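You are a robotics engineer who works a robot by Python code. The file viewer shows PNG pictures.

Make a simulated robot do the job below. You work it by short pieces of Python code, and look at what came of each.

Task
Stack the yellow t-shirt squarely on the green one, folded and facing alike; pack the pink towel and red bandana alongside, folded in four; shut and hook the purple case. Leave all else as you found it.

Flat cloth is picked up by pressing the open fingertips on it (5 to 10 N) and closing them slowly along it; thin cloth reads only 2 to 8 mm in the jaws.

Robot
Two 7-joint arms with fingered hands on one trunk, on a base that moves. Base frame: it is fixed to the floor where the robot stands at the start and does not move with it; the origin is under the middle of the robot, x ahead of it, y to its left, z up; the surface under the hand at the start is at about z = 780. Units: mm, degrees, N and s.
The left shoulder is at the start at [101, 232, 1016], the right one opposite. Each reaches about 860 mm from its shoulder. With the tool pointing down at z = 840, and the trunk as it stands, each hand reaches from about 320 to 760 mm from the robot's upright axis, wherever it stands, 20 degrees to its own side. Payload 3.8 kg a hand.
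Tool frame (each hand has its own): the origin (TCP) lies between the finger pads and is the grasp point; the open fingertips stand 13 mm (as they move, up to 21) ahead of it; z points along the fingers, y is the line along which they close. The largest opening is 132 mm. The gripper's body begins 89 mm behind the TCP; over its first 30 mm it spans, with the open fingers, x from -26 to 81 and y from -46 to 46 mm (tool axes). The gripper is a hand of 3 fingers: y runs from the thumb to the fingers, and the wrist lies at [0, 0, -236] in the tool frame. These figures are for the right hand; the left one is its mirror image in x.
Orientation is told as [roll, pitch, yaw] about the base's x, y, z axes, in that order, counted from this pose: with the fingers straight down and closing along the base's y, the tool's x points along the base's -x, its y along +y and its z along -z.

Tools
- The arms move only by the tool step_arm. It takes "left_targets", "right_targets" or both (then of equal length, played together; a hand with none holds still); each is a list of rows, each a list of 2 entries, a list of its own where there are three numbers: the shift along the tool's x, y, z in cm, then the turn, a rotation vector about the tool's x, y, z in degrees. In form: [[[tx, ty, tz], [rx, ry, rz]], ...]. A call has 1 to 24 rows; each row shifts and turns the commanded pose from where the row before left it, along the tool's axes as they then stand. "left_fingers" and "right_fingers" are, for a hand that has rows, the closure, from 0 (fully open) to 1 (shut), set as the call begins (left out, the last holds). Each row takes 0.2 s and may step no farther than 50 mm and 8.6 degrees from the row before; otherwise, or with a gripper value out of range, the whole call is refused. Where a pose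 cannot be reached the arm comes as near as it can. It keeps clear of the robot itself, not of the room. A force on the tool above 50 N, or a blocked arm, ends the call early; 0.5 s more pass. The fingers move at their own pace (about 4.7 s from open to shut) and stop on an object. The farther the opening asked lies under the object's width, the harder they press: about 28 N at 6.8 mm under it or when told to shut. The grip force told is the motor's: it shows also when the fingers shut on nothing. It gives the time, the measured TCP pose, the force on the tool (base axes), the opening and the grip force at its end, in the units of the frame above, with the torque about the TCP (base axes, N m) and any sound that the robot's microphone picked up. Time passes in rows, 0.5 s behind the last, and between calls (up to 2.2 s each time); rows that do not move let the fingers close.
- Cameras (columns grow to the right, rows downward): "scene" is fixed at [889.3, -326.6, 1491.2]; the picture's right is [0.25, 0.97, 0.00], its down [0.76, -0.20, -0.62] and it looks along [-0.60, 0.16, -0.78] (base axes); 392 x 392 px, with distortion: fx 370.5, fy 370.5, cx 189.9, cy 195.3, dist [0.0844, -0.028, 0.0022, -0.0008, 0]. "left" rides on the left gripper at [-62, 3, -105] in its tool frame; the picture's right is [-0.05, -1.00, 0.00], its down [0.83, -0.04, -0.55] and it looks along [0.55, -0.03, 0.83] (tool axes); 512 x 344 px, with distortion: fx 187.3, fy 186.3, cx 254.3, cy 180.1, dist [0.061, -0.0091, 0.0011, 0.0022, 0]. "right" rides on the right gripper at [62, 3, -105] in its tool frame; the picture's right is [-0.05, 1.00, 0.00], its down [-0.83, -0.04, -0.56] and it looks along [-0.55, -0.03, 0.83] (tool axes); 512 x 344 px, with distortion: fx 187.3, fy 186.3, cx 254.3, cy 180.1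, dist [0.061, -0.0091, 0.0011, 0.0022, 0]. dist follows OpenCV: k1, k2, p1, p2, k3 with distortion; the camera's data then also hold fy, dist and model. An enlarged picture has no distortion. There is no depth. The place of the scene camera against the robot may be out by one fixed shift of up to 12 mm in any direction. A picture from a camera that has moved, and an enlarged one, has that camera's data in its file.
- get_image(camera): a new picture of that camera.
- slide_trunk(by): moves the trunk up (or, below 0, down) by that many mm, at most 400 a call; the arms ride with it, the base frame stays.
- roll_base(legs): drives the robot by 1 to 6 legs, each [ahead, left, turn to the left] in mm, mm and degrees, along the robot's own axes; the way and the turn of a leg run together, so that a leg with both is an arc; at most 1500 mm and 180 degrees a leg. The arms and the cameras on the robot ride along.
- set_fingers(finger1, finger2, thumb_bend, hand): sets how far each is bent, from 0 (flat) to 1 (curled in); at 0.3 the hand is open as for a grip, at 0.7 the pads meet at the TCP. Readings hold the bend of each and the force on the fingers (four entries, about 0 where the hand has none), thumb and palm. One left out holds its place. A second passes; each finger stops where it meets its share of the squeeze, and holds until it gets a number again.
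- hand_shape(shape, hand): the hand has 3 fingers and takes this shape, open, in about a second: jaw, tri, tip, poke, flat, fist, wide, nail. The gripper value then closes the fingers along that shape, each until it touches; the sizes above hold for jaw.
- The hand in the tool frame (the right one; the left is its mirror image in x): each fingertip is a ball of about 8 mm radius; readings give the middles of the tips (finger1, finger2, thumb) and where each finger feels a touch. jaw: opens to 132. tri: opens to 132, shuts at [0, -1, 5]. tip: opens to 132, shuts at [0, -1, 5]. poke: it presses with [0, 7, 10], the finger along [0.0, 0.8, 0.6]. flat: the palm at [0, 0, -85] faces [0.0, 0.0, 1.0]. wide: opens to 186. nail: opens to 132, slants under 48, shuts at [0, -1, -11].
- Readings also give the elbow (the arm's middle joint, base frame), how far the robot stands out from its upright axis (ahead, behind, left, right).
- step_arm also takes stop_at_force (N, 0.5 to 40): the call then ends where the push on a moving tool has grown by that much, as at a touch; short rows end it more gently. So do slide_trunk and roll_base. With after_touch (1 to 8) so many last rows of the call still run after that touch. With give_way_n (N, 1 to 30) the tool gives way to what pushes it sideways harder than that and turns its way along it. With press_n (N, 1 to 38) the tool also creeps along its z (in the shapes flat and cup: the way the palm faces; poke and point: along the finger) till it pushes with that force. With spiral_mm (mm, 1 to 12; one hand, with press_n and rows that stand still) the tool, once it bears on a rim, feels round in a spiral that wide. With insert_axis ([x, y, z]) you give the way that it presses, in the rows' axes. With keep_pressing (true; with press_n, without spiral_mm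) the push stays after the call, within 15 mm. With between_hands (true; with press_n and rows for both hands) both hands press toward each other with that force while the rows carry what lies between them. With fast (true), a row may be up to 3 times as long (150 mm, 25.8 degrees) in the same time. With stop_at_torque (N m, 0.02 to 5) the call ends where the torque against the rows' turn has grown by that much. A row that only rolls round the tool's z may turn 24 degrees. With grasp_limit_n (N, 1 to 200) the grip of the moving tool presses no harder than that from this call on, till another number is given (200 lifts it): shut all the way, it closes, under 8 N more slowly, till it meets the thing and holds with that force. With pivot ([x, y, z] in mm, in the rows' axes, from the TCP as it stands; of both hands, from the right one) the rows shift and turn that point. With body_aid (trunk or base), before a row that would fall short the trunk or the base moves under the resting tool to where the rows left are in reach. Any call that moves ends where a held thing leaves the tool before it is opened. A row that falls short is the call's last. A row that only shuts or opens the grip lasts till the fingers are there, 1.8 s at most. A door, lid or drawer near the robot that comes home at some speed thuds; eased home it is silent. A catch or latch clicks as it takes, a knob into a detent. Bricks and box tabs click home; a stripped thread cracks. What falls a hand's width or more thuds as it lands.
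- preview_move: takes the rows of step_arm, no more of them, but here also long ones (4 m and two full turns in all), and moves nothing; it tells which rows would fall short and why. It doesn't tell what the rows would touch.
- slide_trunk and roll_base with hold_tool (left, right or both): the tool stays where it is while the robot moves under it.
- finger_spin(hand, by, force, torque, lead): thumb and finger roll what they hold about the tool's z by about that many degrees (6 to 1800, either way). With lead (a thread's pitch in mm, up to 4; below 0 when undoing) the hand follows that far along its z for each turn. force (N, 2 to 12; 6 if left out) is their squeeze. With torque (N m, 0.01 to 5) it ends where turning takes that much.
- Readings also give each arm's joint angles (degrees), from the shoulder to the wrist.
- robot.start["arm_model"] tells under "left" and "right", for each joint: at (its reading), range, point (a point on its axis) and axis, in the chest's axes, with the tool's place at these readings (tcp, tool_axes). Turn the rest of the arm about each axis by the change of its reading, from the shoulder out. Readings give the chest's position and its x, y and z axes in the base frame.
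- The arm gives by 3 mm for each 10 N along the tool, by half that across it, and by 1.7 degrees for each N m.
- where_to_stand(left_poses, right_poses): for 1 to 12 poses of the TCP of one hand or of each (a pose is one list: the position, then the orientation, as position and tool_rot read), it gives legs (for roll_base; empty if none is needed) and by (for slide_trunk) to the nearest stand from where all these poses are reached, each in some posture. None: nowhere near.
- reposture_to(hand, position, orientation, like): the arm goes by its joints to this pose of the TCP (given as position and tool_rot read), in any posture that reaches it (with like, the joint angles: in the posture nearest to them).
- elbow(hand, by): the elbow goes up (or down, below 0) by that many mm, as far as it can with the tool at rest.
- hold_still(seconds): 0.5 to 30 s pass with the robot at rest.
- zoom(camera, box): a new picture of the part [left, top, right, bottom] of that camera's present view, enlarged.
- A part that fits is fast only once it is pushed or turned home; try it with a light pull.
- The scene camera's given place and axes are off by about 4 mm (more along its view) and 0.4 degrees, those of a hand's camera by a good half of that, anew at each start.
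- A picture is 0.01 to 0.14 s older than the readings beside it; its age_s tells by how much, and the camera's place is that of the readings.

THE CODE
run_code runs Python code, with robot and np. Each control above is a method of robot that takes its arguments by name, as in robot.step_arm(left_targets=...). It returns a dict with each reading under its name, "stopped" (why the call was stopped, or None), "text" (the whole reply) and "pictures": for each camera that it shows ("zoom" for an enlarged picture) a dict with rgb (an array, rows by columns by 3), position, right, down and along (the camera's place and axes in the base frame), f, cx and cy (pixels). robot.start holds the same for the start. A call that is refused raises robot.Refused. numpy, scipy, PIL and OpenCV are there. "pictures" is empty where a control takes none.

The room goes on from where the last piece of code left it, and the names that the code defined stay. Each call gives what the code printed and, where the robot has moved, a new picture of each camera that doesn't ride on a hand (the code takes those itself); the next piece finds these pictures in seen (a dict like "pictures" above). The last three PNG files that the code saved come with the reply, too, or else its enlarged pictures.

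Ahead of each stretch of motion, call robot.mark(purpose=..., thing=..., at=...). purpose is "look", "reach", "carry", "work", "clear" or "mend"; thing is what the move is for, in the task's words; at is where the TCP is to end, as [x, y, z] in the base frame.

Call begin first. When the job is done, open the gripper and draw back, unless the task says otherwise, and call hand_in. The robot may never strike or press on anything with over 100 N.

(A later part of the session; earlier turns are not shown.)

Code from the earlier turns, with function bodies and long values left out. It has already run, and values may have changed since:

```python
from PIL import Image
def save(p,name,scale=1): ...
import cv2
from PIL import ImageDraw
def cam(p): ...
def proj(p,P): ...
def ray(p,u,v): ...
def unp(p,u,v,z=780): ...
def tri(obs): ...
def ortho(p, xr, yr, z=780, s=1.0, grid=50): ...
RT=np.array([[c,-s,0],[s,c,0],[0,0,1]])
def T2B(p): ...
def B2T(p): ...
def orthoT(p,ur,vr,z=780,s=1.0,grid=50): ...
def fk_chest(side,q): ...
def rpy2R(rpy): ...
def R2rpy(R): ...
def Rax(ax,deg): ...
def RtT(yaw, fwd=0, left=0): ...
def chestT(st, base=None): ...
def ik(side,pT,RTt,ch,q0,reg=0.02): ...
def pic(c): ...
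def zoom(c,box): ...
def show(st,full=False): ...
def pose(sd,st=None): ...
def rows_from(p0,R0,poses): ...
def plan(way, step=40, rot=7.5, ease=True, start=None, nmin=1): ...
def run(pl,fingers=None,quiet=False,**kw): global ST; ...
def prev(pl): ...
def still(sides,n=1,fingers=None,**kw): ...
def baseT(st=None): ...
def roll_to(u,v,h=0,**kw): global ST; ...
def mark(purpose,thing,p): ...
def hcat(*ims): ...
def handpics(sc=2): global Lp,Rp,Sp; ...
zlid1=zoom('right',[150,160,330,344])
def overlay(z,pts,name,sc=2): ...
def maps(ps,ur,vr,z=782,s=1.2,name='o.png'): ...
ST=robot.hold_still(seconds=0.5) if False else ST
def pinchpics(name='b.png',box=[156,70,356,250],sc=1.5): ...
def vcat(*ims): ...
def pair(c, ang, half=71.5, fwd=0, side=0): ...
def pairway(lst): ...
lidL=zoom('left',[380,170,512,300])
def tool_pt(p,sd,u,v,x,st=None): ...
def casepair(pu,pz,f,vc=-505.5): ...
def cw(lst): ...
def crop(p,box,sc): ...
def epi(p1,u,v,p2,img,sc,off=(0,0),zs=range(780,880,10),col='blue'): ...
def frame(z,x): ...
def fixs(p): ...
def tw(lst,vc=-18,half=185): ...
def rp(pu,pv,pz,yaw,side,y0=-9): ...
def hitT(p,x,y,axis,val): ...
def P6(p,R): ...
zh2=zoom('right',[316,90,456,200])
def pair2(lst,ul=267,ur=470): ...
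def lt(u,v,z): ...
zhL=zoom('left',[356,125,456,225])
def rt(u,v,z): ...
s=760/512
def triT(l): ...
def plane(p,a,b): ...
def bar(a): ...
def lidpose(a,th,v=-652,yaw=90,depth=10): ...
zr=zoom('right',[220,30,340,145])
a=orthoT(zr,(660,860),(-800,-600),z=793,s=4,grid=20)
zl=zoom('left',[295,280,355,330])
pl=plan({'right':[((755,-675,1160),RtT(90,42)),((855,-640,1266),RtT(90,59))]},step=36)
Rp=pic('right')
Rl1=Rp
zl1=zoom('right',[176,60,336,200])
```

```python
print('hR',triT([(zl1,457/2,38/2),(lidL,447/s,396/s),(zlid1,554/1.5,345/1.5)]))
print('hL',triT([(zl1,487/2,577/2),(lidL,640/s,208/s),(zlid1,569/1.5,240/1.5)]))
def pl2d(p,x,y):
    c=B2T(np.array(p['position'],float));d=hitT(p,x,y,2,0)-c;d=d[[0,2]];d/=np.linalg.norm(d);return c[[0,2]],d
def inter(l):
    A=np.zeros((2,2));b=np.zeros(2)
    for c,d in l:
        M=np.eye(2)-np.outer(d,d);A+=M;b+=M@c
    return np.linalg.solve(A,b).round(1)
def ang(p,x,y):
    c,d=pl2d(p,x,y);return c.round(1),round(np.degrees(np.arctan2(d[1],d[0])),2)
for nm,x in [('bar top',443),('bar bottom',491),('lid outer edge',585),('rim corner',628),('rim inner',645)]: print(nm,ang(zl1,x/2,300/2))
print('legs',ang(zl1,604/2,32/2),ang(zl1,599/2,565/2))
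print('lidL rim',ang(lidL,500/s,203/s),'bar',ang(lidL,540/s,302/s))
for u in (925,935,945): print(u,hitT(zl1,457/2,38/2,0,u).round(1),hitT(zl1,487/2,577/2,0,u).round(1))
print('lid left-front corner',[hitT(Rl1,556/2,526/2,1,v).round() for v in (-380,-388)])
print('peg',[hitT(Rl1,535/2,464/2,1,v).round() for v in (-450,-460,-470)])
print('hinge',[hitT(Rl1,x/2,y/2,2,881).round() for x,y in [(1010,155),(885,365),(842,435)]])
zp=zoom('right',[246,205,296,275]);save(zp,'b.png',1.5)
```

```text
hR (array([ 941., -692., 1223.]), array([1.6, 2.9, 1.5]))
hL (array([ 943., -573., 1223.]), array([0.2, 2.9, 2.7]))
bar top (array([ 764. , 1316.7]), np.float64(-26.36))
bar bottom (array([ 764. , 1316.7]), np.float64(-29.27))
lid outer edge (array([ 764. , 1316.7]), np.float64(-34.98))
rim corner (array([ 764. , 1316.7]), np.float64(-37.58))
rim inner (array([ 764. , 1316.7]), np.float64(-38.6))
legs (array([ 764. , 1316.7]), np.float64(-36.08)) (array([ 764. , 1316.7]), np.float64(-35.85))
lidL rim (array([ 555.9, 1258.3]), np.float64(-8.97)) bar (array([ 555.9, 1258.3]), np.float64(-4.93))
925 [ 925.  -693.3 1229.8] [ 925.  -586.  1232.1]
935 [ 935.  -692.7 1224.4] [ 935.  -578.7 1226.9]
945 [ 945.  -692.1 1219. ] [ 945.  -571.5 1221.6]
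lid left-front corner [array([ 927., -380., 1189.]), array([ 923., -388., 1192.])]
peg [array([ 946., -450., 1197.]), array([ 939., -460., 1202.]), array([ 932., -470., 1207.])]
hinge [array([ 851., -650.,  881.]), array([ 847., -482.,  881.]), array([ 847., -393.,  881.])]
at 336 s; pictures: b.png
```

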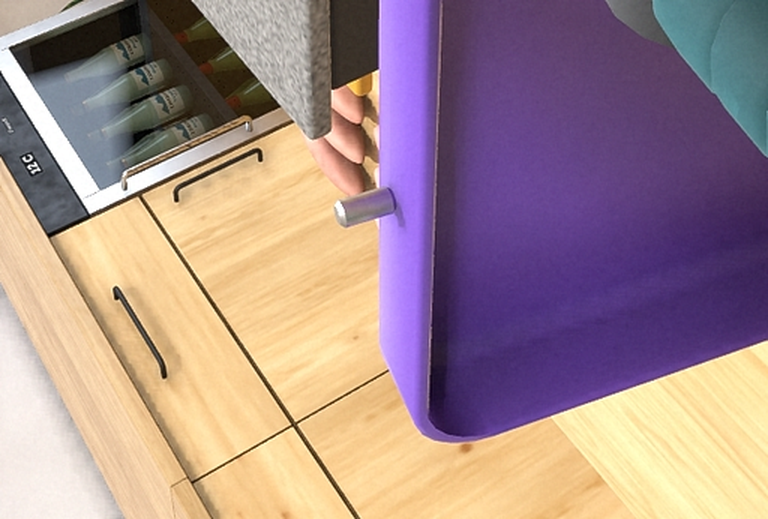

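```python
H=np.array([855.5,881.]);rb=353.
B0=np.array([942,-650,1223.]);Rg=RtT(90,60,0)
mark('reach','purple case',B0)
pl=plan({'right':[(B0-24*Rg[:,2]-1.5*Rg[:,1],Rg)]},step=24);prev(pl)
run(pl,fingers={'right':0.865})
print(ST['right_fingertips'])
zl2=zoom('right',[196,90,316,210])
p,R=pose('right')
overlay(zl2,[(942,-650,1223),(942,-692,1223),(942,-600,1223),(921.4,-650,1195.6)]+[p+R@np.array(t) for t in ST['right_fingertips']],'b.png',2)
```

```text
5 rows: every row is in reach
right fingertips at the last pose, as now bent (base frame): [[1069.0, -366.0, 1215.0], [1063.0, -343.0, 1215.0], [1087.0, -348.0, 1253.0]]
["right joints allow a turn about the tool's z of: [340.0, -20.0]"]
t 337.3 stopped None
left T [ 532.4 -221.9  948.7] rpyT [ 0.1  0.1 89.4] F [-0.4, -0.3, -0.3] w 72.8 g 0.1 q [119, 84, -85, 118, -74, 85, 59]
right T [ 921.4 -650.2 1236.1] rpyT [-60.1   0.4  90.1] F [0.2, 0.1, -0.1] w 17.1 g 0.1 q [126, 44, -60, 44, 58, -64, -151]
base T [  88.5 -464.3] 0.0 chest [ 125.  -461.2 1101.3] bow 23.7 [-400.0, 82.0]
 err right [-0.6 -0.2 -0.2] 0.4
[[12.3, 17.7, 4.7], [-12.3, 17.6, 4.9], [0.3, -18.0, 3.8]]
at 337 s; pictures: scene, b.png
```

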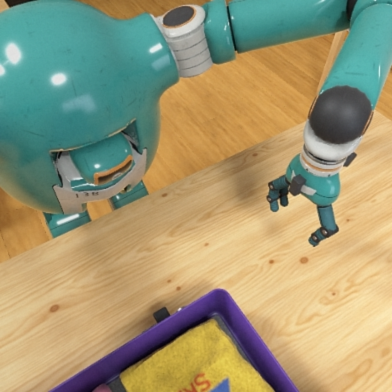

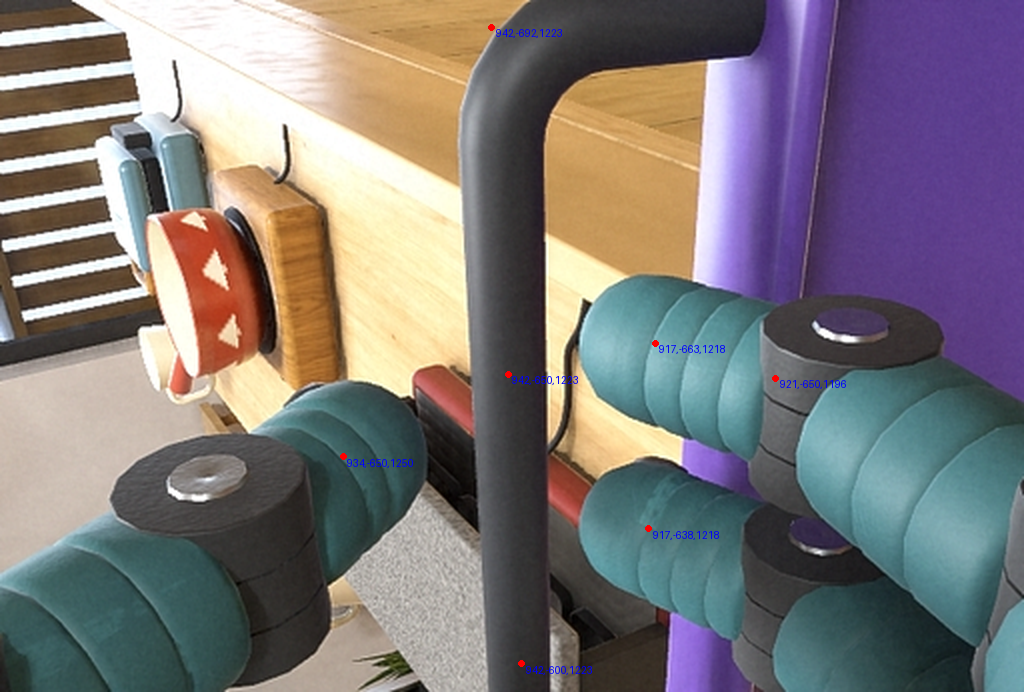

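```python
run(plan({'right':[(B0+1.5*Rg[:,2]-1.5*Rg[:,1],Rg)]},step=9),stop_at_force=6)
z=zoom('right',[196,90,316,210]);save(z,'b0.png',1.4)
mark('work','purple case',B0)
still(['right'],n=5,fingers={'right':1},grasp_limit_n=10)
print(ST['right_fingertips'],ST['right_finger forces'])
z=zoom('right',[196,90,316,210]);save(z,'b.png',1.4)
```

```text
["right joints allow a turn about the tool's z of: [340.0, -10.0]"]
t 338.7 stopped None
left T [ 531.7 -221.7  949.3] rpyT [ 0.1  0.1 89.4] F [-0.6, -0.3, -0.4] w 72.8 g 0.0 q [119, 84, -85, 118, -74, 85, 59]
right T [ 942.1 -650.  1225.4] rpyT [-60.2  -0.1  90.1] F [-2.0, -0.6, 2.8] w 17.1 g 0.1 q [127, 38, -59, 32, 60, -59, -157]
base T [  88.4 -464.2] 0.0 chest [ 124.2 -461.2 1101.7] bow 23.7 [-400.0, 82.0]
 err right [-1.9  0.   1.9] 0.2
["right joints allow a turn about the tool's z of: [340.0, -10.0]"]
t 340.6 stopped None
left T [ 532.  -221.8  949.1] rpyT [ 0.1  0.1 89.5] F [-0.4, -0.2, -0.6] w 72.8 g 0.0 q [119, 84, -85, 118, -74, 85, 59]
right T [ 942.4 -649.8 1223.4] rpyT [-59.9  -0.2  90.1] F [-3.5, -1.0, 0.2] w 7.3 g 9.9 q [127, 38, -59, 31, 60, -59, -157]
base T [  88.5 -464.3] 0.0 chest [ 124.6 -461.3 1101.5] bow 23.7 [-400.0, 82.0]
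 err right [ 0.2  0.1 -2. ] 0.3
[[11.8, 11.7, 5.1], [-12.3, 12.5, 4.3], [-0.2, -10.2, 3.0]] [7.8, 7.6, 0.0, 0.1, 7.5, 0.0]
at 341 s; pictures: scene, b0.png, b.png
```

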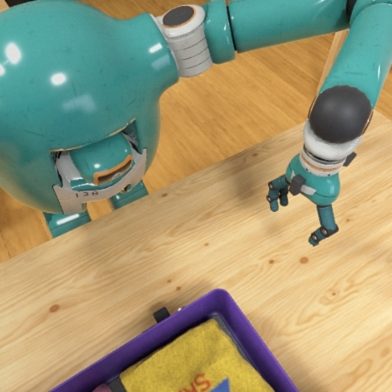

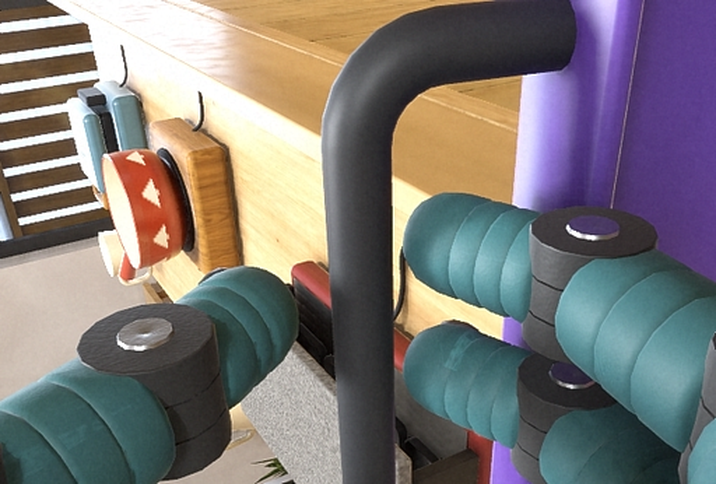

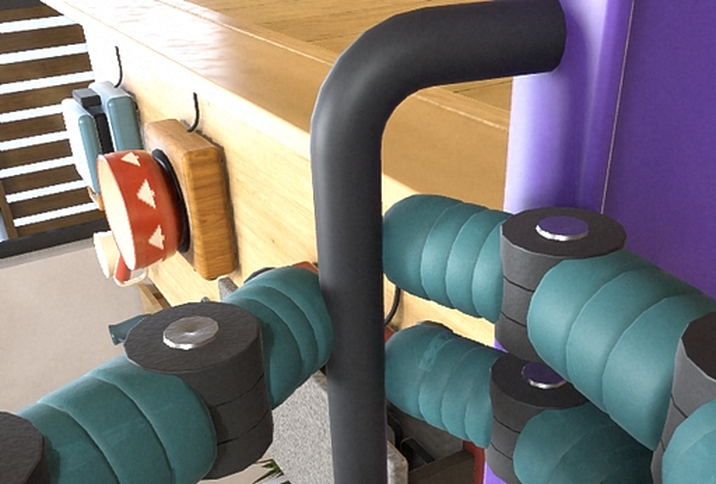

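```python
def arc(keys,da=2.5,v=-650,ease=True):
    # keys: [(angle,pitch,depth),...]
    K=np.array(keys,float);n=int(np.ceil(abs(K[-1,0]-K[0,0])/da))+1
    w=np.ones(n)
    if ease: w[0]=w[-1]=0.4; 
    aa=K[0,0]+(K[-1,0]-K[0,0])*np.cumsum(w)/w.sum()
    return {'right':[lidpose(a,np.interp(-a,-K[:,0],K[:,1]),v,90,np.interp(-a,-K[:,0],K[:,2])) for a in aa]}
print(lidpose(104.2,30,-650,90,0.5)[0])
mark('work','purple case',(508,-650,890))
pl=arc([(104.2,30,0.5),(88,39,4)],da=2.2);prev(pl)
run(pl)
print(ST['right_fingertips'],ST['right_finger forces'],[ (k,ST[k]) for k in ST if 'torque' in k])
z=zoom('right',[196,90,316,210]);save(z,'b.png',1.4)
```

```text
[ 942.52651992 -650.         1222.96420851]
9 rows: every row is in reach
right fingertips at the last pose, as now bent (base frame): [[1001.0, -386.0, 1219.0], [994.0, -363.0, 1219.0], [1009.0, -371.0, 1237.0]]
["right joints allow a turn about the tool's z of: [360.0, -30.0]"]
t 342.8 stopped None
left T [ 532.2 -222.1  948.8] rpyT [ 0.1  0.1 89.5] F [-0.4, -0.3, -0.3] w 72.8 g 0.0 q [119, 84, -85, 118, -74, 85, 59]
right T [ 847.  -650.  1232.8] rpyT [-51.3  -0.1  89.7] F [1.0, -0.4, 3.8] w 7.0 g 10.3 q [127, 53, -59, 62, 64, -79, -143]
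base T [  88.5 -464.3] 0.0 chest [ 125.3 -461.3 1100.8] bow 23.8 [-400.0, 82.0]
 err right [ 0.7 -0.   1.5] 0.4
[[11.8, 11.1, 4.2], [-12.3, 10.3, 5.3], [-0.2, -10.2, 3.0]] [3.3, 2.8, 0.0, 0.0, 8.7, 0.0] [('left_ft_torque', [0.06, -0.08, 0.0]), ('right_ft_torque', [0.06, 0.0, 0.06])]
at 343 s; pictures: scene, b.png
```

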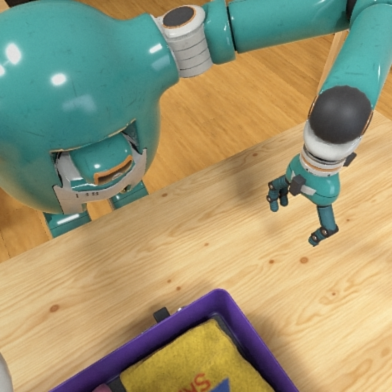

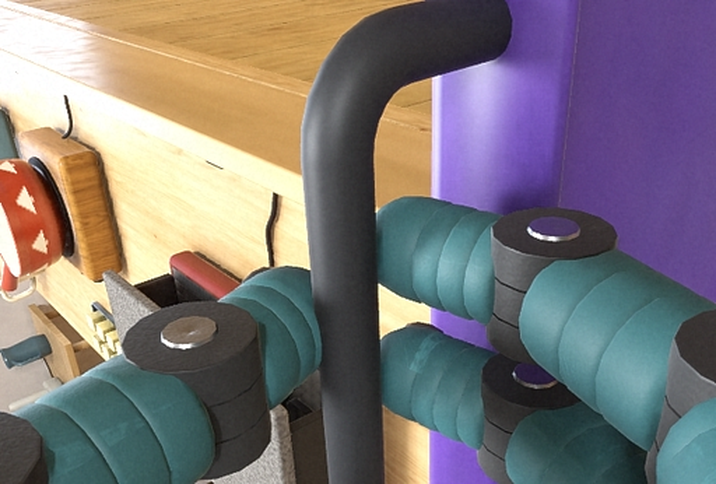

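```python
rb=354.
keys=[(88,39,4.5),(70,46,6),(50,52,6),(30,60,6),(15,66,6),(3,68,5)]
pl=arc(keys,da=4);prev(pl)
ch=chestT(ST);q=np.array(ST['right_joint angles'])
for p,R in pl['right'][::2]+pl['right'][-1:]:
    q,e,r,P=ik('right',p,R,ch,q);print('  ',np.round(p),q.round(),round(e),round(r),P[3].round())
```

```text
23 rows: every row is in reach
right fingertips at the last pose, as now bent (base frame): [[667.0, -489.0, 886.0], [662.0, -466.0, 886.0], [682.0, -472.0, 895.0]]
   [ 837. -650. 1231.] [ 127.   54.  -59.   65.   65.  -81. -142.] 0 0 [ 451. -808. 1230.]
   [ 790. -650. 1224.] [ 126.   59.  -58.   77.   68.  -87. -136.] 0 0 [ 439. -835. 1230.]
   [ 743. -650. 1211.] [ 125.   64.  -57.   88.   72.  -92. -131.] 0 0 [ 426. -858. 1228.]
   [ 699. -650. 1192.] [ 123.   68.  -55.   98.   76.  -95. -124.] 0 0 [ 413. -879. 1224.]
   [ 658. -650. 1167.] [ 121.   72.  -54.  108.   80.  -97. -118.] 0 0 [ 401. -897. 1219.]
   [ 620. -650. 1137.] [ 119.   75.  -53.  117.   83.  -98. -112.] 0 0 [ 389. -912. 1213.]
   [ 586. -650. 1102.] [ 116.   78.  -53.  124.   86.  -97. -107.] 0 0 [ 380. -924. 1205.]
   [ 558. -650. 1063.] [ 113.   80.  -54.  131.   88.  -96. -102.] 0 0 [ 374. -934. 1196.]
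   [ 535. -650. 1020.] [109.  80. -55. 137.  87. -93. -98.] 0 0 [ 370. -940. 1183.]
   [ 518. -650.  975.] [104.  80. -58. 140.  84. -91. -95.] 0 0 [ 371. -944. 1167.]
   [ 507. -650.  928.] [ 91.  76. -52. 143.  76. -94. -93.] 0 0 [ 378. -945. 1118.]
   [ 504. -650.  895.] [  74.   68.  -39.  143.   68. -103.  -97.] 0 0 [ 379. -938. 1041.]
   [ 504. -650.  895.] [  73.   67.  -38.  143.   68. -103.  -97.] 0 0 [ 379. -937. 1036.]
at 343 s; pictures: scene
```

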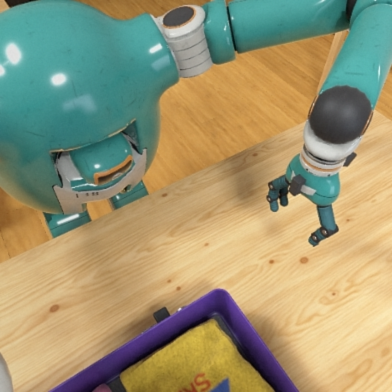

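```python
pl=arc([(88,39,4.5),(70,46,6),(50,52,6),(44,54.5,6)],da=3.6)
run(pl,grasp_limit_n=14)
print(ST['right_fingertips'],ST['right_finger forces'],ST['right_ft_torque'])
z=zoom('right',[196,90,316,210]);save(z,'b.png',1.4)
F=RT.T@np.array(ST['right_contact_force']);a=np.radians(44);print('radial',F@[-np.cos(a),0,np.sin(a)],'opening dir',F@[np.sin(a),0,np.cos(a)])
```

```text
["right joints allow a turn about the tool's z of: [280.0, -60.0]"]
t 346.0 stopped None
left T [ 533.2 -222.   948.6] rpyT [ 0.2  0.1 89.5] F [-0.1, -0.4, -0.1] w 72.8 g 0.0 q [119, 84, -85, 118, -74, 85, 59]
right T [ 606.  -650.3 1120.5] rpyT [-35.5   0.2  90. ] F [3.0, 1.0, -3.8] w 0.0 g 14.2 q [116, 76, -51, 120, 84, -99, -110]
base T [  88.5 -464.3] 0.0 chest [ 125.9 -461.4 1101.3] bow 23.8 [-400.0, 82.0]
 err right [ 1.6 -0.3 -1.5] 0.2
[[12.3, 4.8, 4.4], [-12.0, 5.2, 4.1], [0.1, -1.7, 1.7]] [0.1, 0.0, 0.0, 0.0, 0.0, 0.0] [0.05, -0.05, 0.01]
radial -4.913740628096171 opening dir -0.5374774789974452
at 346 s; pictures: scene, b.png
```

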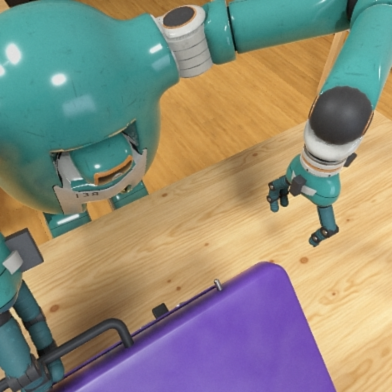

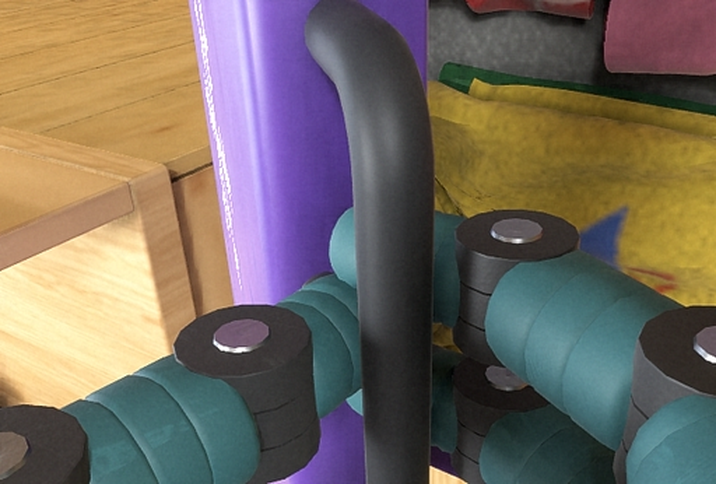

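```python
pl=arc([(44,54.5,8),(30,60,9.5),(15,65,10),(6,66,10)],da=3.2);prev(pl)
run(pl)
F=RT.T@np.array(ST['right_contact_force']);a=np.radians(6);print('radial',F@[-np.cos(a),0,np.sin(a)],'opening dir',F@[np.sin(a),0,np.cos(a)])
handpics()
zl=zoom('left',[196,225,316,330]);save(zl,'l.png',1.5)
```

```text
13 rows: every row is in reach
right fingertips at the last pose, as now bent (base frame): [[675.0, -486.0, 904.0], [668.0, -463.0, 904.0], [675.0, -473.0, 909.0]]
["right joints allow a turn about the tool's z of: [270.0, -70.0]"]
t 349.1 stopped None
left T [ 532.9 -221.8  948.8] rpyT [ 0.1  0.1 89.5] F [-0.2, 0.1, -0.4] w 72.8 g 0.1 q [120, 84, -85, 118, -74, 85, 59]
right T [ 507.1 -649.6  910.3] rpyT [-23.7  -0.2  90. ] F [2.3, 1.2, -2.0] w 0.0 g 13.5 q [76, 68, -37, 144, 69, -104, -96]
base T [  88.5 -464.3] 0.0 chest [ 125.9 -461.  1099.8] bow 24.0 [-400.0, 82.0]
 err right [-0.4  0.4  1.4] 0.4
radial -2.7454328432899175 opening dir -1.7224599396597742
at 349 s; pictures: scene, r.png, l.png
```

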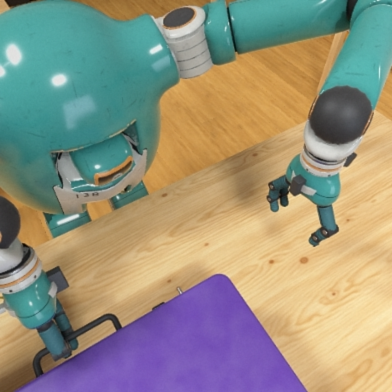

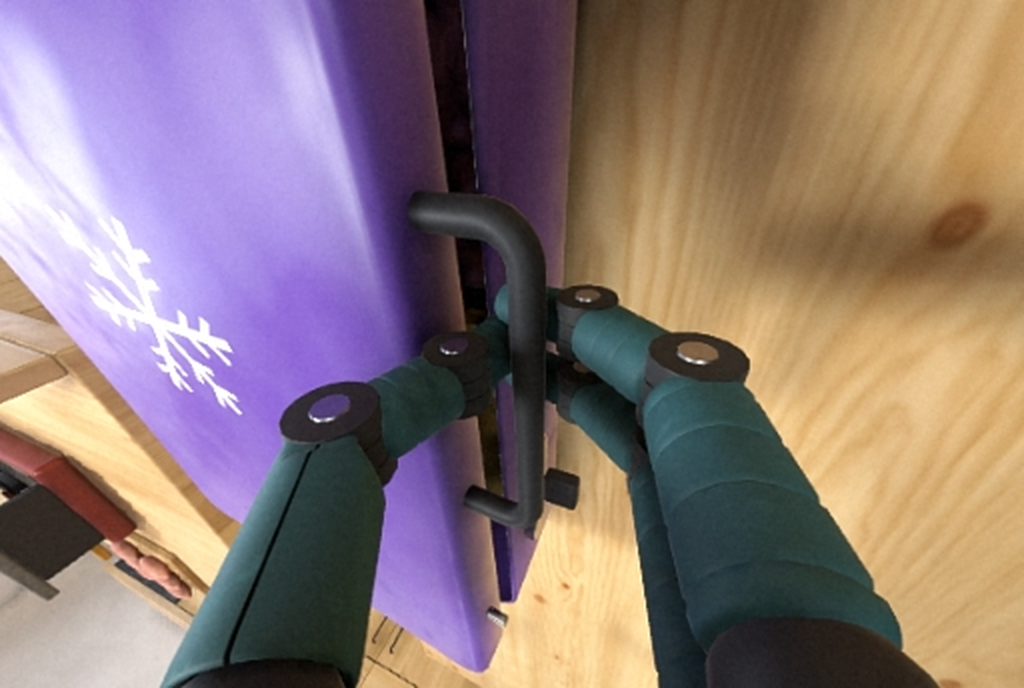

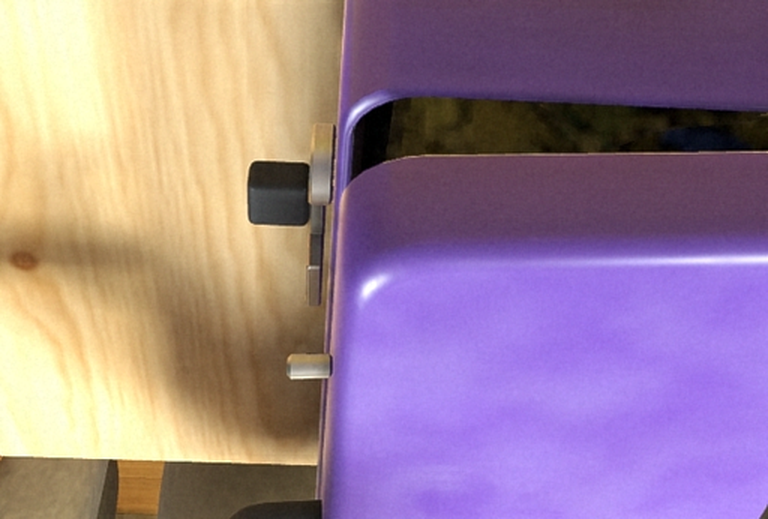

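```python
pl=arc([(6,66,10),(1.0,66,10)],da=0.7,ease=False)
run(pl,stop_at_force=5)
print(ST['right_fingertips'],ST['right_finger forces'],ST['right_ft_torque'])
handpics()
zl=zoom('left',[196,225,316,330]);save(zl,'l.png',1.5)
```

```text
["right joints allow a turn about the tool's z of: [270.0, -70.0]", 'stopped in row 9 (right hand): the held thing left the tool; the commanded pose is now the measured one']
STOPPED stopped in row 9 (right hand): the held thing left the tool; the commanded pose is now the measured one
t 351.8 stopped stopped in row 9 (right hand): the held thing left the tool; the commanded pose is now the measured one
left T [ 532.4 -221.8  948.4] rpyT [ 0.2  0.1 89.5] F [-0.4, 0.1, -0.6] w 72.8 g 0.1 q [119, 84, -85, 118, -74, 85, 59]
right T [ 504.5 -650.4  879. ] rpyT [-24.1   0.1  90. ] F [-0.1, -0.1, 0.9] w 0.0 g 13.7 q [61, 55, -26, 144, 56, -115, -105]
base T [  88.5 -464.3] 0.0 chest [ 125.3 -461.2 1100.7] bow 23.8 [-400.0, 82.0]
 err right [-1.1 -0.4  1. ] 0.1
[[12.2, 4.2, 4.3], [-12.2, 4.3, 3.7], [0.3, -0.8, 1.2]] [0.0, 0.1, 0.1, 0.1, 2.5, 0.0] [0.06, -0.03, 0.02]
at 352 s; pictures: scene, r.png, l.png
```

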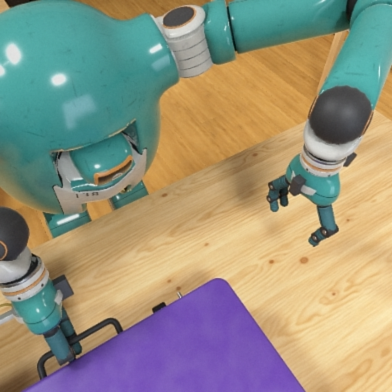

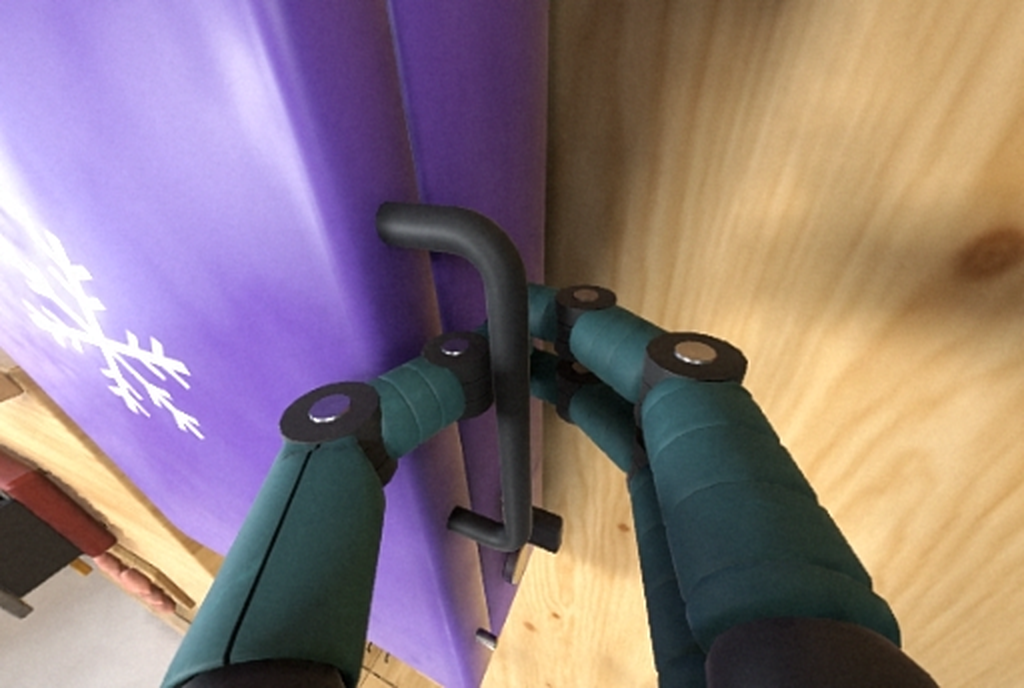

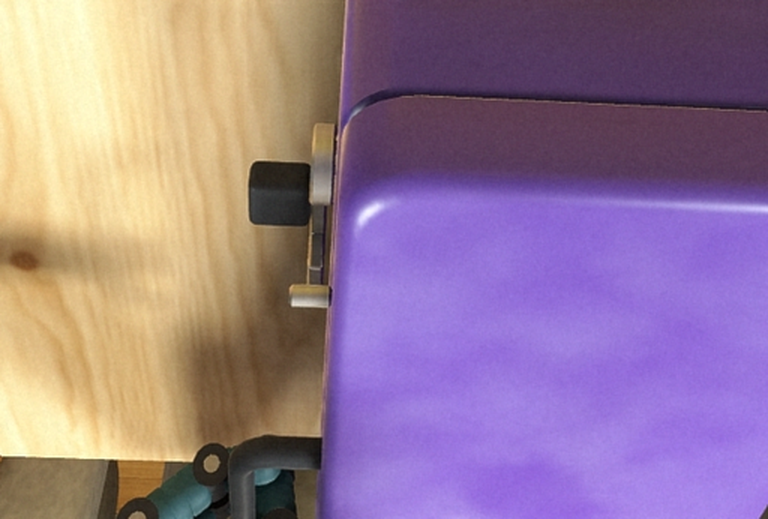

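```python
def orthoV(p,vr,zr_,u,s=4,grid=10):
    zs_=np.arange(zr_[1],zr_[0],-1/s);vs=np.arange(vr[1],vr[0],-1/s)
    Z,V=np.meshgrid(zs_,vs,indexing='ij')
    uv=proj(p,T2B(np.stack([np.full_like(Z,u),V,Z],-1))).astype(np.float32)
    im=Image.fromarray(cv2.remap(p['rgb'],uv[...,0],uv[...,1],cv2.INTER_CUBIC));d=ImageDraw.Draw(im,'RGBA')
    for x in range(int(np.ceil(zr_[0]/grid))*grid,int(zr_[1])+1,grid):
        r=(zr_[1]-x)*s; d.line([(0,r),(im.width,r)],fill=(255,255,255,50)); d.text((2,r),str(x),fill=(0,255,255,255))
    for y in range(int(np.ceil(vr[0]/grid))*grid,int(vr[1])+1,grid):
        c=(vr[1]-y)*s; d.line([(c,0),(c,im.height)],fill=(255,255,255,50)); d.text((c+2,2),str(y),fill=(0,255,255,255))
    return im
# features: pivot disc centre, arm tip lower corner, nose outer corners
print('tip low',triT([(zh2,420/1.5,337/1.5),(zhL,265/1.5,400/1.5)]))
print('nose top far',triT([(zh2,464/1.5,376/1.5),(zhL,309/1.5,452/1.5)]))
print('nose top near',triT([(zh2,564/1.5,371/1.5),(zhL,360/1.5,375/1.5)]))
zlp=zoom('left',[226,245,266,295]);save(zlp,'l.png',1.5)
zrp=zoom('right',[216,240,296,335]);save(zrp,'r.png',1.5)
vcat(orthoV(zhL,(-560,-400),(800,900),529),orthoV(zh2,(-560,-400),(800,900),526)).save('o.png')
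```

```text
tip low (array([ 526., -536.,  843.]), array([1.5, 1.5]))
nose top far (array([ 527., -536.,  864.]), array([1., 1.]))
nose top near (array([ 526., -510.,  865.]), array([1.6, 1.6]))
at 352 s; pictures: l.png, r.png, o.png
```

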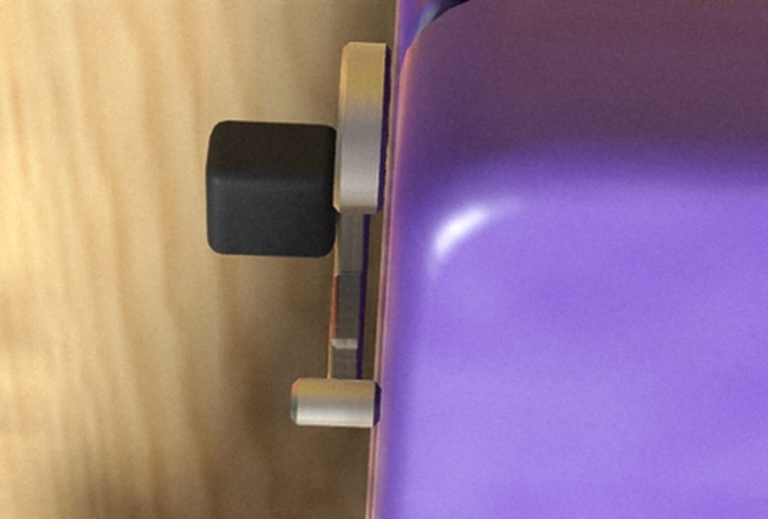

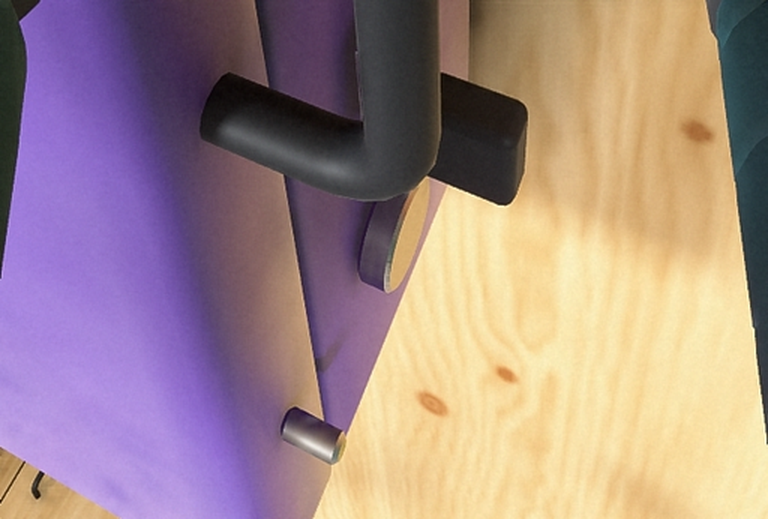

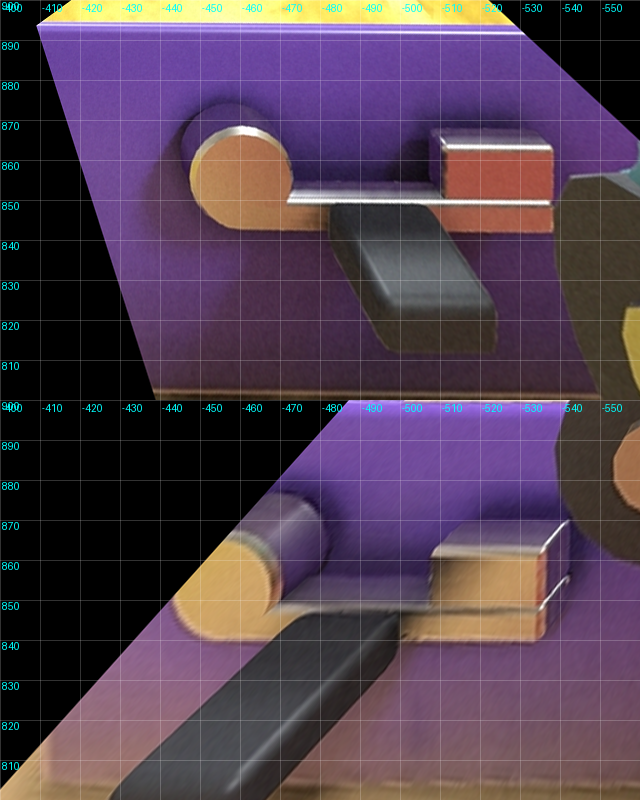

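```python
print('peg tip',triT([(zlp,294/1.5,402/1.5),(zrp,340/1.5,446/1.5)]))
print('disc',triT([(zlp,338/1.5,128/1.5),(zrp,408/1.5,232/1.5)]))
p0,R=pose('right');zt,yt=R[:,2],R[:,1]
R2=RtT(90,21,0);R3=RtT(90,18,-4)
rel={'right':[(p0-4*zt+0.5*yt,R),(p0-8*zt+1*yt,R),(p0-10*zt+1*yt,R),(p0-11*zt+1*yt,RtT(90,23)),(p0-12*zt+1*yt,RtT(90,22.5)),(p0-18*zt+1*yt,RtT(90,22)),(p0-28*zt+1*yt,R2),(p0-42*zt,R2),(p0-52*zt+[3,0,8],R3)]}
prev(rel)
ch=chestT(ST);q=np.array(ST['right_joint angles'])
for p,R_ in rel['right']:
    q,e,r,P=ik('right',p,R_,ch,q);print('  ',np.round(p),q.round(),round(e),round(r),P[3].round())
```

```text
peg tip (array([ 515., -460.,  896.]), array([0., 0.]))
disc (array([ 519., -460.,  851.]), array([0.1, 0.1]))
9 rows: right hand would fall short: row 2 (row 2: joint 4, 6 at its end (1 is at the shoulder); short by 5.0 mm and 0.0 degrees; another posture of the arm reaches the last pose; with body_aid the robot looks for a place from which the rows are in reach)
right fingertips at the last pose, as now bent (base frame): [[656.0, -492.0, 930.0], [649.0, -469.0, 929.0], [656.0, -479.0, 933.0]]
   [ 502. -650.  882.] [  63.   56.  -28.  143.   59. -114. -104.] 3 1 [ 372. -914.  967.]
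   [ 500. -650.  886.] [  64.   57.  -28.  143.   60. -114. -103.] 4 1 [ 374. -914.  972.]
   [ 499. -650.  888.] [  64.   57.  -28.  143.   61. -114. -103.] 5 1 [ 375. -915.  974.]
   [ 499. -650.  889.] [  64.   57.  -28.  143.   62. -114. -102.] 3 1 [ 376. -915.  976.]
   [ 499. -650.  890.] [  65.   58.  -28.  143.   63. -114. -102.] 2 1 [ 376. -916.  977.]
   [ 496. -650.  895.] [  66.   58.  -28.  143.   65. -114. -101.] 3 1 [ 379. -917.  985.]
   [ 492. -650.  904.] [  68.   60.  -28.  143.   69. -114.  -99.] 2 1 [ 384. -918.  997.]
   [ 487. -650.  917.] [  72.   61.  -28.  143.   73. -114.  -97.] 4 1 [ 390. -919. 1013.]
   [ 486. -650.  934.] [  81.   63.  -35.  142.   80. -114.  -93.] 0 0 [ 406. -914. 1053.]
at 352 s; pictures: scene
```

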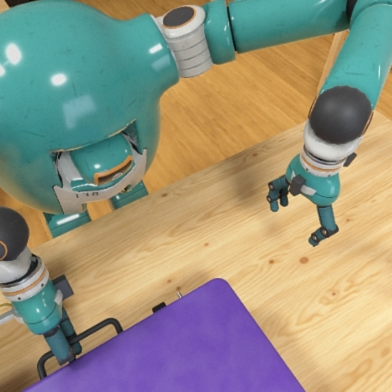

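```python
def mk(lst): return {'right':[(p0+d*np.array([-np.sin(np.radians(f)),0,np.cos(np.radians(f))])+y*yt,RtT(90,f,l)) for d,y,f,l in lst]}
rel=mk([(3,0.5,23.5,-3),(7,1,23,-6),(10,1,22.5,-8),(11,1,22.5,-9),(12,1,22.5,-10),(18,1,22,-11),(28,1,22,-12),(42,0,22,-13),(55,0,22,-13)])
prev(rel)
ch=chestT(ST);q=np.array(ST['right_joint angles'])
for p,R_ in rel['right']:
    q,e,r,P=ik('right',p,R_,ch,q);print('  ',np.round(p),q.round(),round(e),round(r),P[3].round())
```

```text
9 rows: every row is in reach
right fingertips at the last pose, as now bent (base frame): [[655.0, -493.0, 927.0], [648.0, -471.0, 923.0], [654.0, -480.0, 929.0]]
   [ 503. -650.  882.] [  67.   58.  -33.  143.   60. -114. -101.] 1 0 [ 382. -913.  984.]
   [ 501. -650.  885.] [  73.   60.  -39.  143.   62. -114.  -97.] 1 0 [ 395. -911. 1007.]
   [ 500. -650.  888.] [  77.   61.  -44.  143.   64. -114.  -95.] 0 0 [ 404. -908. 1023.]
   [ 499. -650.  889.] [  79.   61.  -46.  143.   64. -114.  -94.] 0 0 [ 408. -906. 1030.]
   [ 499. -650.  890.] [  81.   61.  -48.  143.   65. -114.  -93.] 0 0 [ 411. -904. 1037.]
   [ 497. -650.  895.] [  84.   61.  -50.  143.   67. -114.  -92.] 0 0 [ 416. -901. 1049.]
   [ 493. -650.  905.] [  87.   62.  -52.  143.   70. -114.  -90.] 0 0 [ 422. -898. 1065.]
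   [ 489. -650.  918.] [  92.   63.  -54.  143.   74. -114.  -88.] 1 0 [ 427. -894. 1085.]
   [ 484. -650.  930.] [  95.   63.  -54.  143.   78. -114.  -87.] 3 1 [ 429. -893. 1098.]
at 352 s; pictures: scene
```

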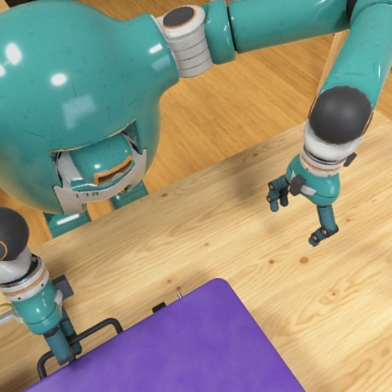

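```python
mark('clear','purple case',(484,-650,930))
run(rel,fingers={'right':0.875},stop_at_force=12)
z=zoom('right',[176,70,336,230]);save(z,'b.png',1.4)
```

```text
["right joints allow a turn about the tool's z of: [260.0, 0.0]"]
t 355.1 stopped None
left T [ 532.6 -221.8  948.5] rpyT [ 0.1  0.1 89.5] F [0.1, -0.3, -0.3] w 72.8 g 0.1 q [119, 84, -85, 118, -74, 85, 59]
right T [ 485.2 -651.7  930.7] rpyT [-21.9  12.7  89.5] F [0.1, 0.0, 0.1] w 16.2 g 0.0 q [93, 63, -52, 144, 77, -115, -87]
base T [  88.5 -464.3] 0.0 chest [ 125.3 -461.2 1100.8] bow 23.8 [-400.0, 82.0]
 err right [ 1.3 -1.3  0.7] 0.6
at 355 s; pictures: scene, b.png
```

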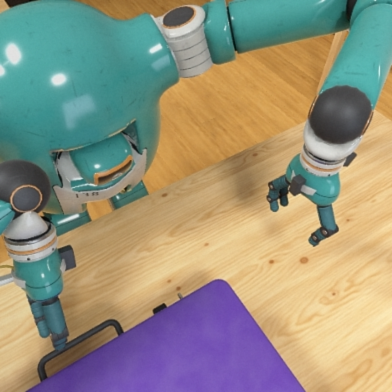

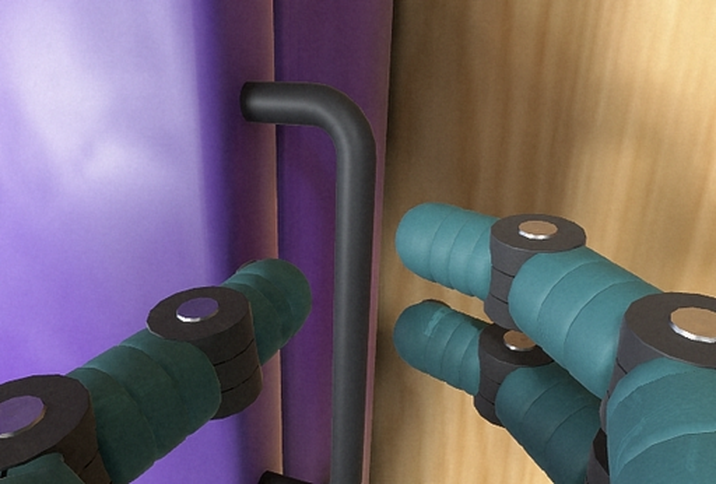

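```python
PV=np.array([0,-458.5,853.])
def hookpose(th,u=507,al=28.5,nr=-11,pitch=15,yaw=90):
    Rr_=Rax('u',-th);p=PV+Rr_@np.array([u,-al,nr]);return (p,Rr_@RtT(yaw,90-pitch,0))
for base in [(-135,-500,0),(-160,-560,0)]:
  ch=chestT(ST,base)
  for sd in ('left','right'):
    q=np.array(ST[sd+'_joint angles']);print(base,sd)
    w=[((380,-380 if sd=='left' else -600,900),RtT(90,35)),((420,-450,875),RtT(90,60))]+[hookpose(0,u=455)]+[hookpose(t) for t in (0,30,60,90)]
    for p,R_ in w:
        q,e,r,P=ik(sd,p,R_,ch,q);print('  ',np.round(p),q.round(),round(e),round(r),P[3].round())
```

```text
(-135, -500, 0) left
   [ 380 -380  900] [ 111.   63.  -84.  129. -124.   81.   97.] 0 0 [ 218.  -88. 1152.]
   [ 420 -450  875] [ 105.   44.  -94.  124. -161.   93.  112.] 0 0 [ 258. -170. 1089.]
   [ 455. -487.  842.] [ 121.   23. -125.  108. -163.   92.  143.] 0 0 [ 269. -301. 1134.]
   [ 507. -487.  842.] [ 122.   23. -126.   98. -163.   82.  142.] 0 0 [ 269. -300. 1136.]
   [ 507. -489.  858.] [ 126.   25. -128.  101. -163.   78.  171.] 6 5 [ 266. -298. 1164.]
   [ 507. -482.  872.] [ 115.   39. -105.  105. -163.   74.  171.] 19 18 [ 267. -210. 1131.]
   [ 507. -470.  882.] [  92.   52.  -73.  110. -163.   59.  171.] 29 27 [ 231. -113. 1051.]
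(-135, -500, 0) right
   [ 380 -600  900] [ 91.  55. -60. 128.  50. -97. -93.] 0 0 [ 223. -896. 1057.]
   [ 420 -450  875] [  96.   27.  -79.  110.   14. -101.  -81.] 0 0 [ 258. -745. 1014.]
   [ 455. -487.  842.] [ 92.  30. -91. 105.  -7. -95. -73.] 0 0 [ 248. -772.  992.]
   [ 507. -487.  842.] [ 93.  30. -89.  96.  -5. -86. -73.] 0 0 [ 252. -768. 1001.]
   [ 507. -489.  858.] [101.  25. -96.  92.   3. -94. -96.] 0 0 [ 263. -730. 1034.]
   [ 507. -482.  872.] [ 108.   19. -104.   86.   10. -100. -118.] 0 0 [ 264. -685. 1057.]
   [ 507. -470.  882.] [ 112.   11. -114.   79.   14. -103. -140.] 0 0 [ 256. -641. 1068.]
(-160, -560, 0) left
   [ 380 -380  900] [ 108.   73.  -84.  128. -124.   73.   87.] 0 0 [ 156. -101. 1156.]
   [ 420 -450  875] [ 105.   55.  -97.  125. -163.   84.  111.] 0 0 [ 212. -174. 1109.]
   [ 455. -487.  842.] [ 129.   23. -140.  110. -163.   84.  157.] 0 0 [ 238. -363. 1175.]
   [ 507. -487.  842.] [ 129.   23. -142.  100. -163.   74.  156.] 0 0 [ 238. -366. 1174.]
   [ 507. -489.  858.] [ 128.   31. -132.  102. -163.   72.  171.] 9 9 [ 240. -325. 1180.]
   [ 507. -482.  872.] [ 116.   48. -107.  106. -163.   65.  171.] 21 20 [ 230. -225. 1145.]
   [ 507. -470.  882.] [  38.  -10.    6.  102. -163.   27.   62.] 0 0 [  -5. -392.  789.]
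(-160, -560, 0) right
   [ 380 -600  900] [ 96.  44. -64. 117.  49. -97. -93.] 0 0 [ 226. -896. 1058.]
   [ 420 -450  875] [101.  17. -81.  95.  17. -95. -81.] 0 0 [ 234. -746. 1029.]
   [ 455. -487.  842.] [ 97.  20. -92.  91.  -2. -91. -71.] 0 0 [ 229. -769. 1003.]
   [ 507. -487.  842.] [ 98.  19. -91.  81.  -1. -81. -72.] 0 0 [ 230. -763. 1009.]
   [ 507. -489.  858.] [105.  14. -98.  76.   8. -88. -96.] 0 0 [ 232. -725. 1037.]
   [ 507. -482.  872.] [ 110.    7. -105.   68.   14.  -92. -120.] 0 0 [ 222. -683. 1051.]
   [ 507. -470.  882.] [ 112.   -0. -114.   58.   18.  -93. -144.] 0 0 [ 205. -644. 1050.]
at 355 s; pictures: none, as the robot has not moved
```

```python
mark('reach','purple case',(460,-487,857))
roll_to(-135,-480,0)
p,R=hookpose(0);pre=p-48*R[:,2]
pl=plan({'right':[((350,-570,905),RtT(90,48,-4)),(pre,R)]},step=34);prev(pl)
run(pl,fingers={'right':0.83})
handpics()
zk=zoom('right',[186,90,326,230]);save(zk,'r.png',1.6)
zkl=zoom('left',[300,170,440,290]);save(zkl,'l.png',1.6)
orthoV(zk,(-560,-420),(810,920),524,s=5).save('o.png')
```

```text
t 357.1 stopped None
left T [ 302.6 -238.4  949. ] rpyT [ 0.1  0.1 89.3] F [-0.3, -0.4, -0.1] w 72.8 g 0.2 q [119, 84, -85, 118, -74, 85, 59]
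right T [ 253.8 -668.2  930.8] rpyT [-22.   12.7  89.3] F [-0.1, -0.1, -0.1] w 16.2 g 0.0 q [93, 63, -52, 144, 77, -115, -87]
base T [-139.1 -477.4] -0.2 chest [-105.3 -476.3 1100.8] bow 23.8 [-400.0, 82.0]
10 rows: every row is in reach
right fingertips at the last pose, as now bent (base frame): [[588.0, -342.0, 836.0], [580.0, -319.0, 837.0], [592.0, -328.0, 871.0]]
["right joints allow a turn about the tool's z of: [270.0, -160.0]"]
t 359.6 stopped None
left T [ 302.6 -238.4  948.7] rpyT [ 0.1  0.1 89.3] F [0.0, -0.2, 0.0] w 72.8 g 0.1 q [120, 84, -85, 118, -74, 85, 59]
right T [ 460.8 -486.2  854. ] rpyT [-74.8  -0.1  90. ] F [-0.2, 0.0, -0.1] w 21.3 g 0.1 q [96, 34, -93, 107, -4, -93, -70]
base T [-139.5 -477.5] -0.2 chest [-105.  -476.3 1100.5] bow 23.9 [-400.0, 82.0]
 err right [ 0.2  0.8 -0.4] 0.2
at 360 s; pictures: scene, r.png, l.png, o.png
```

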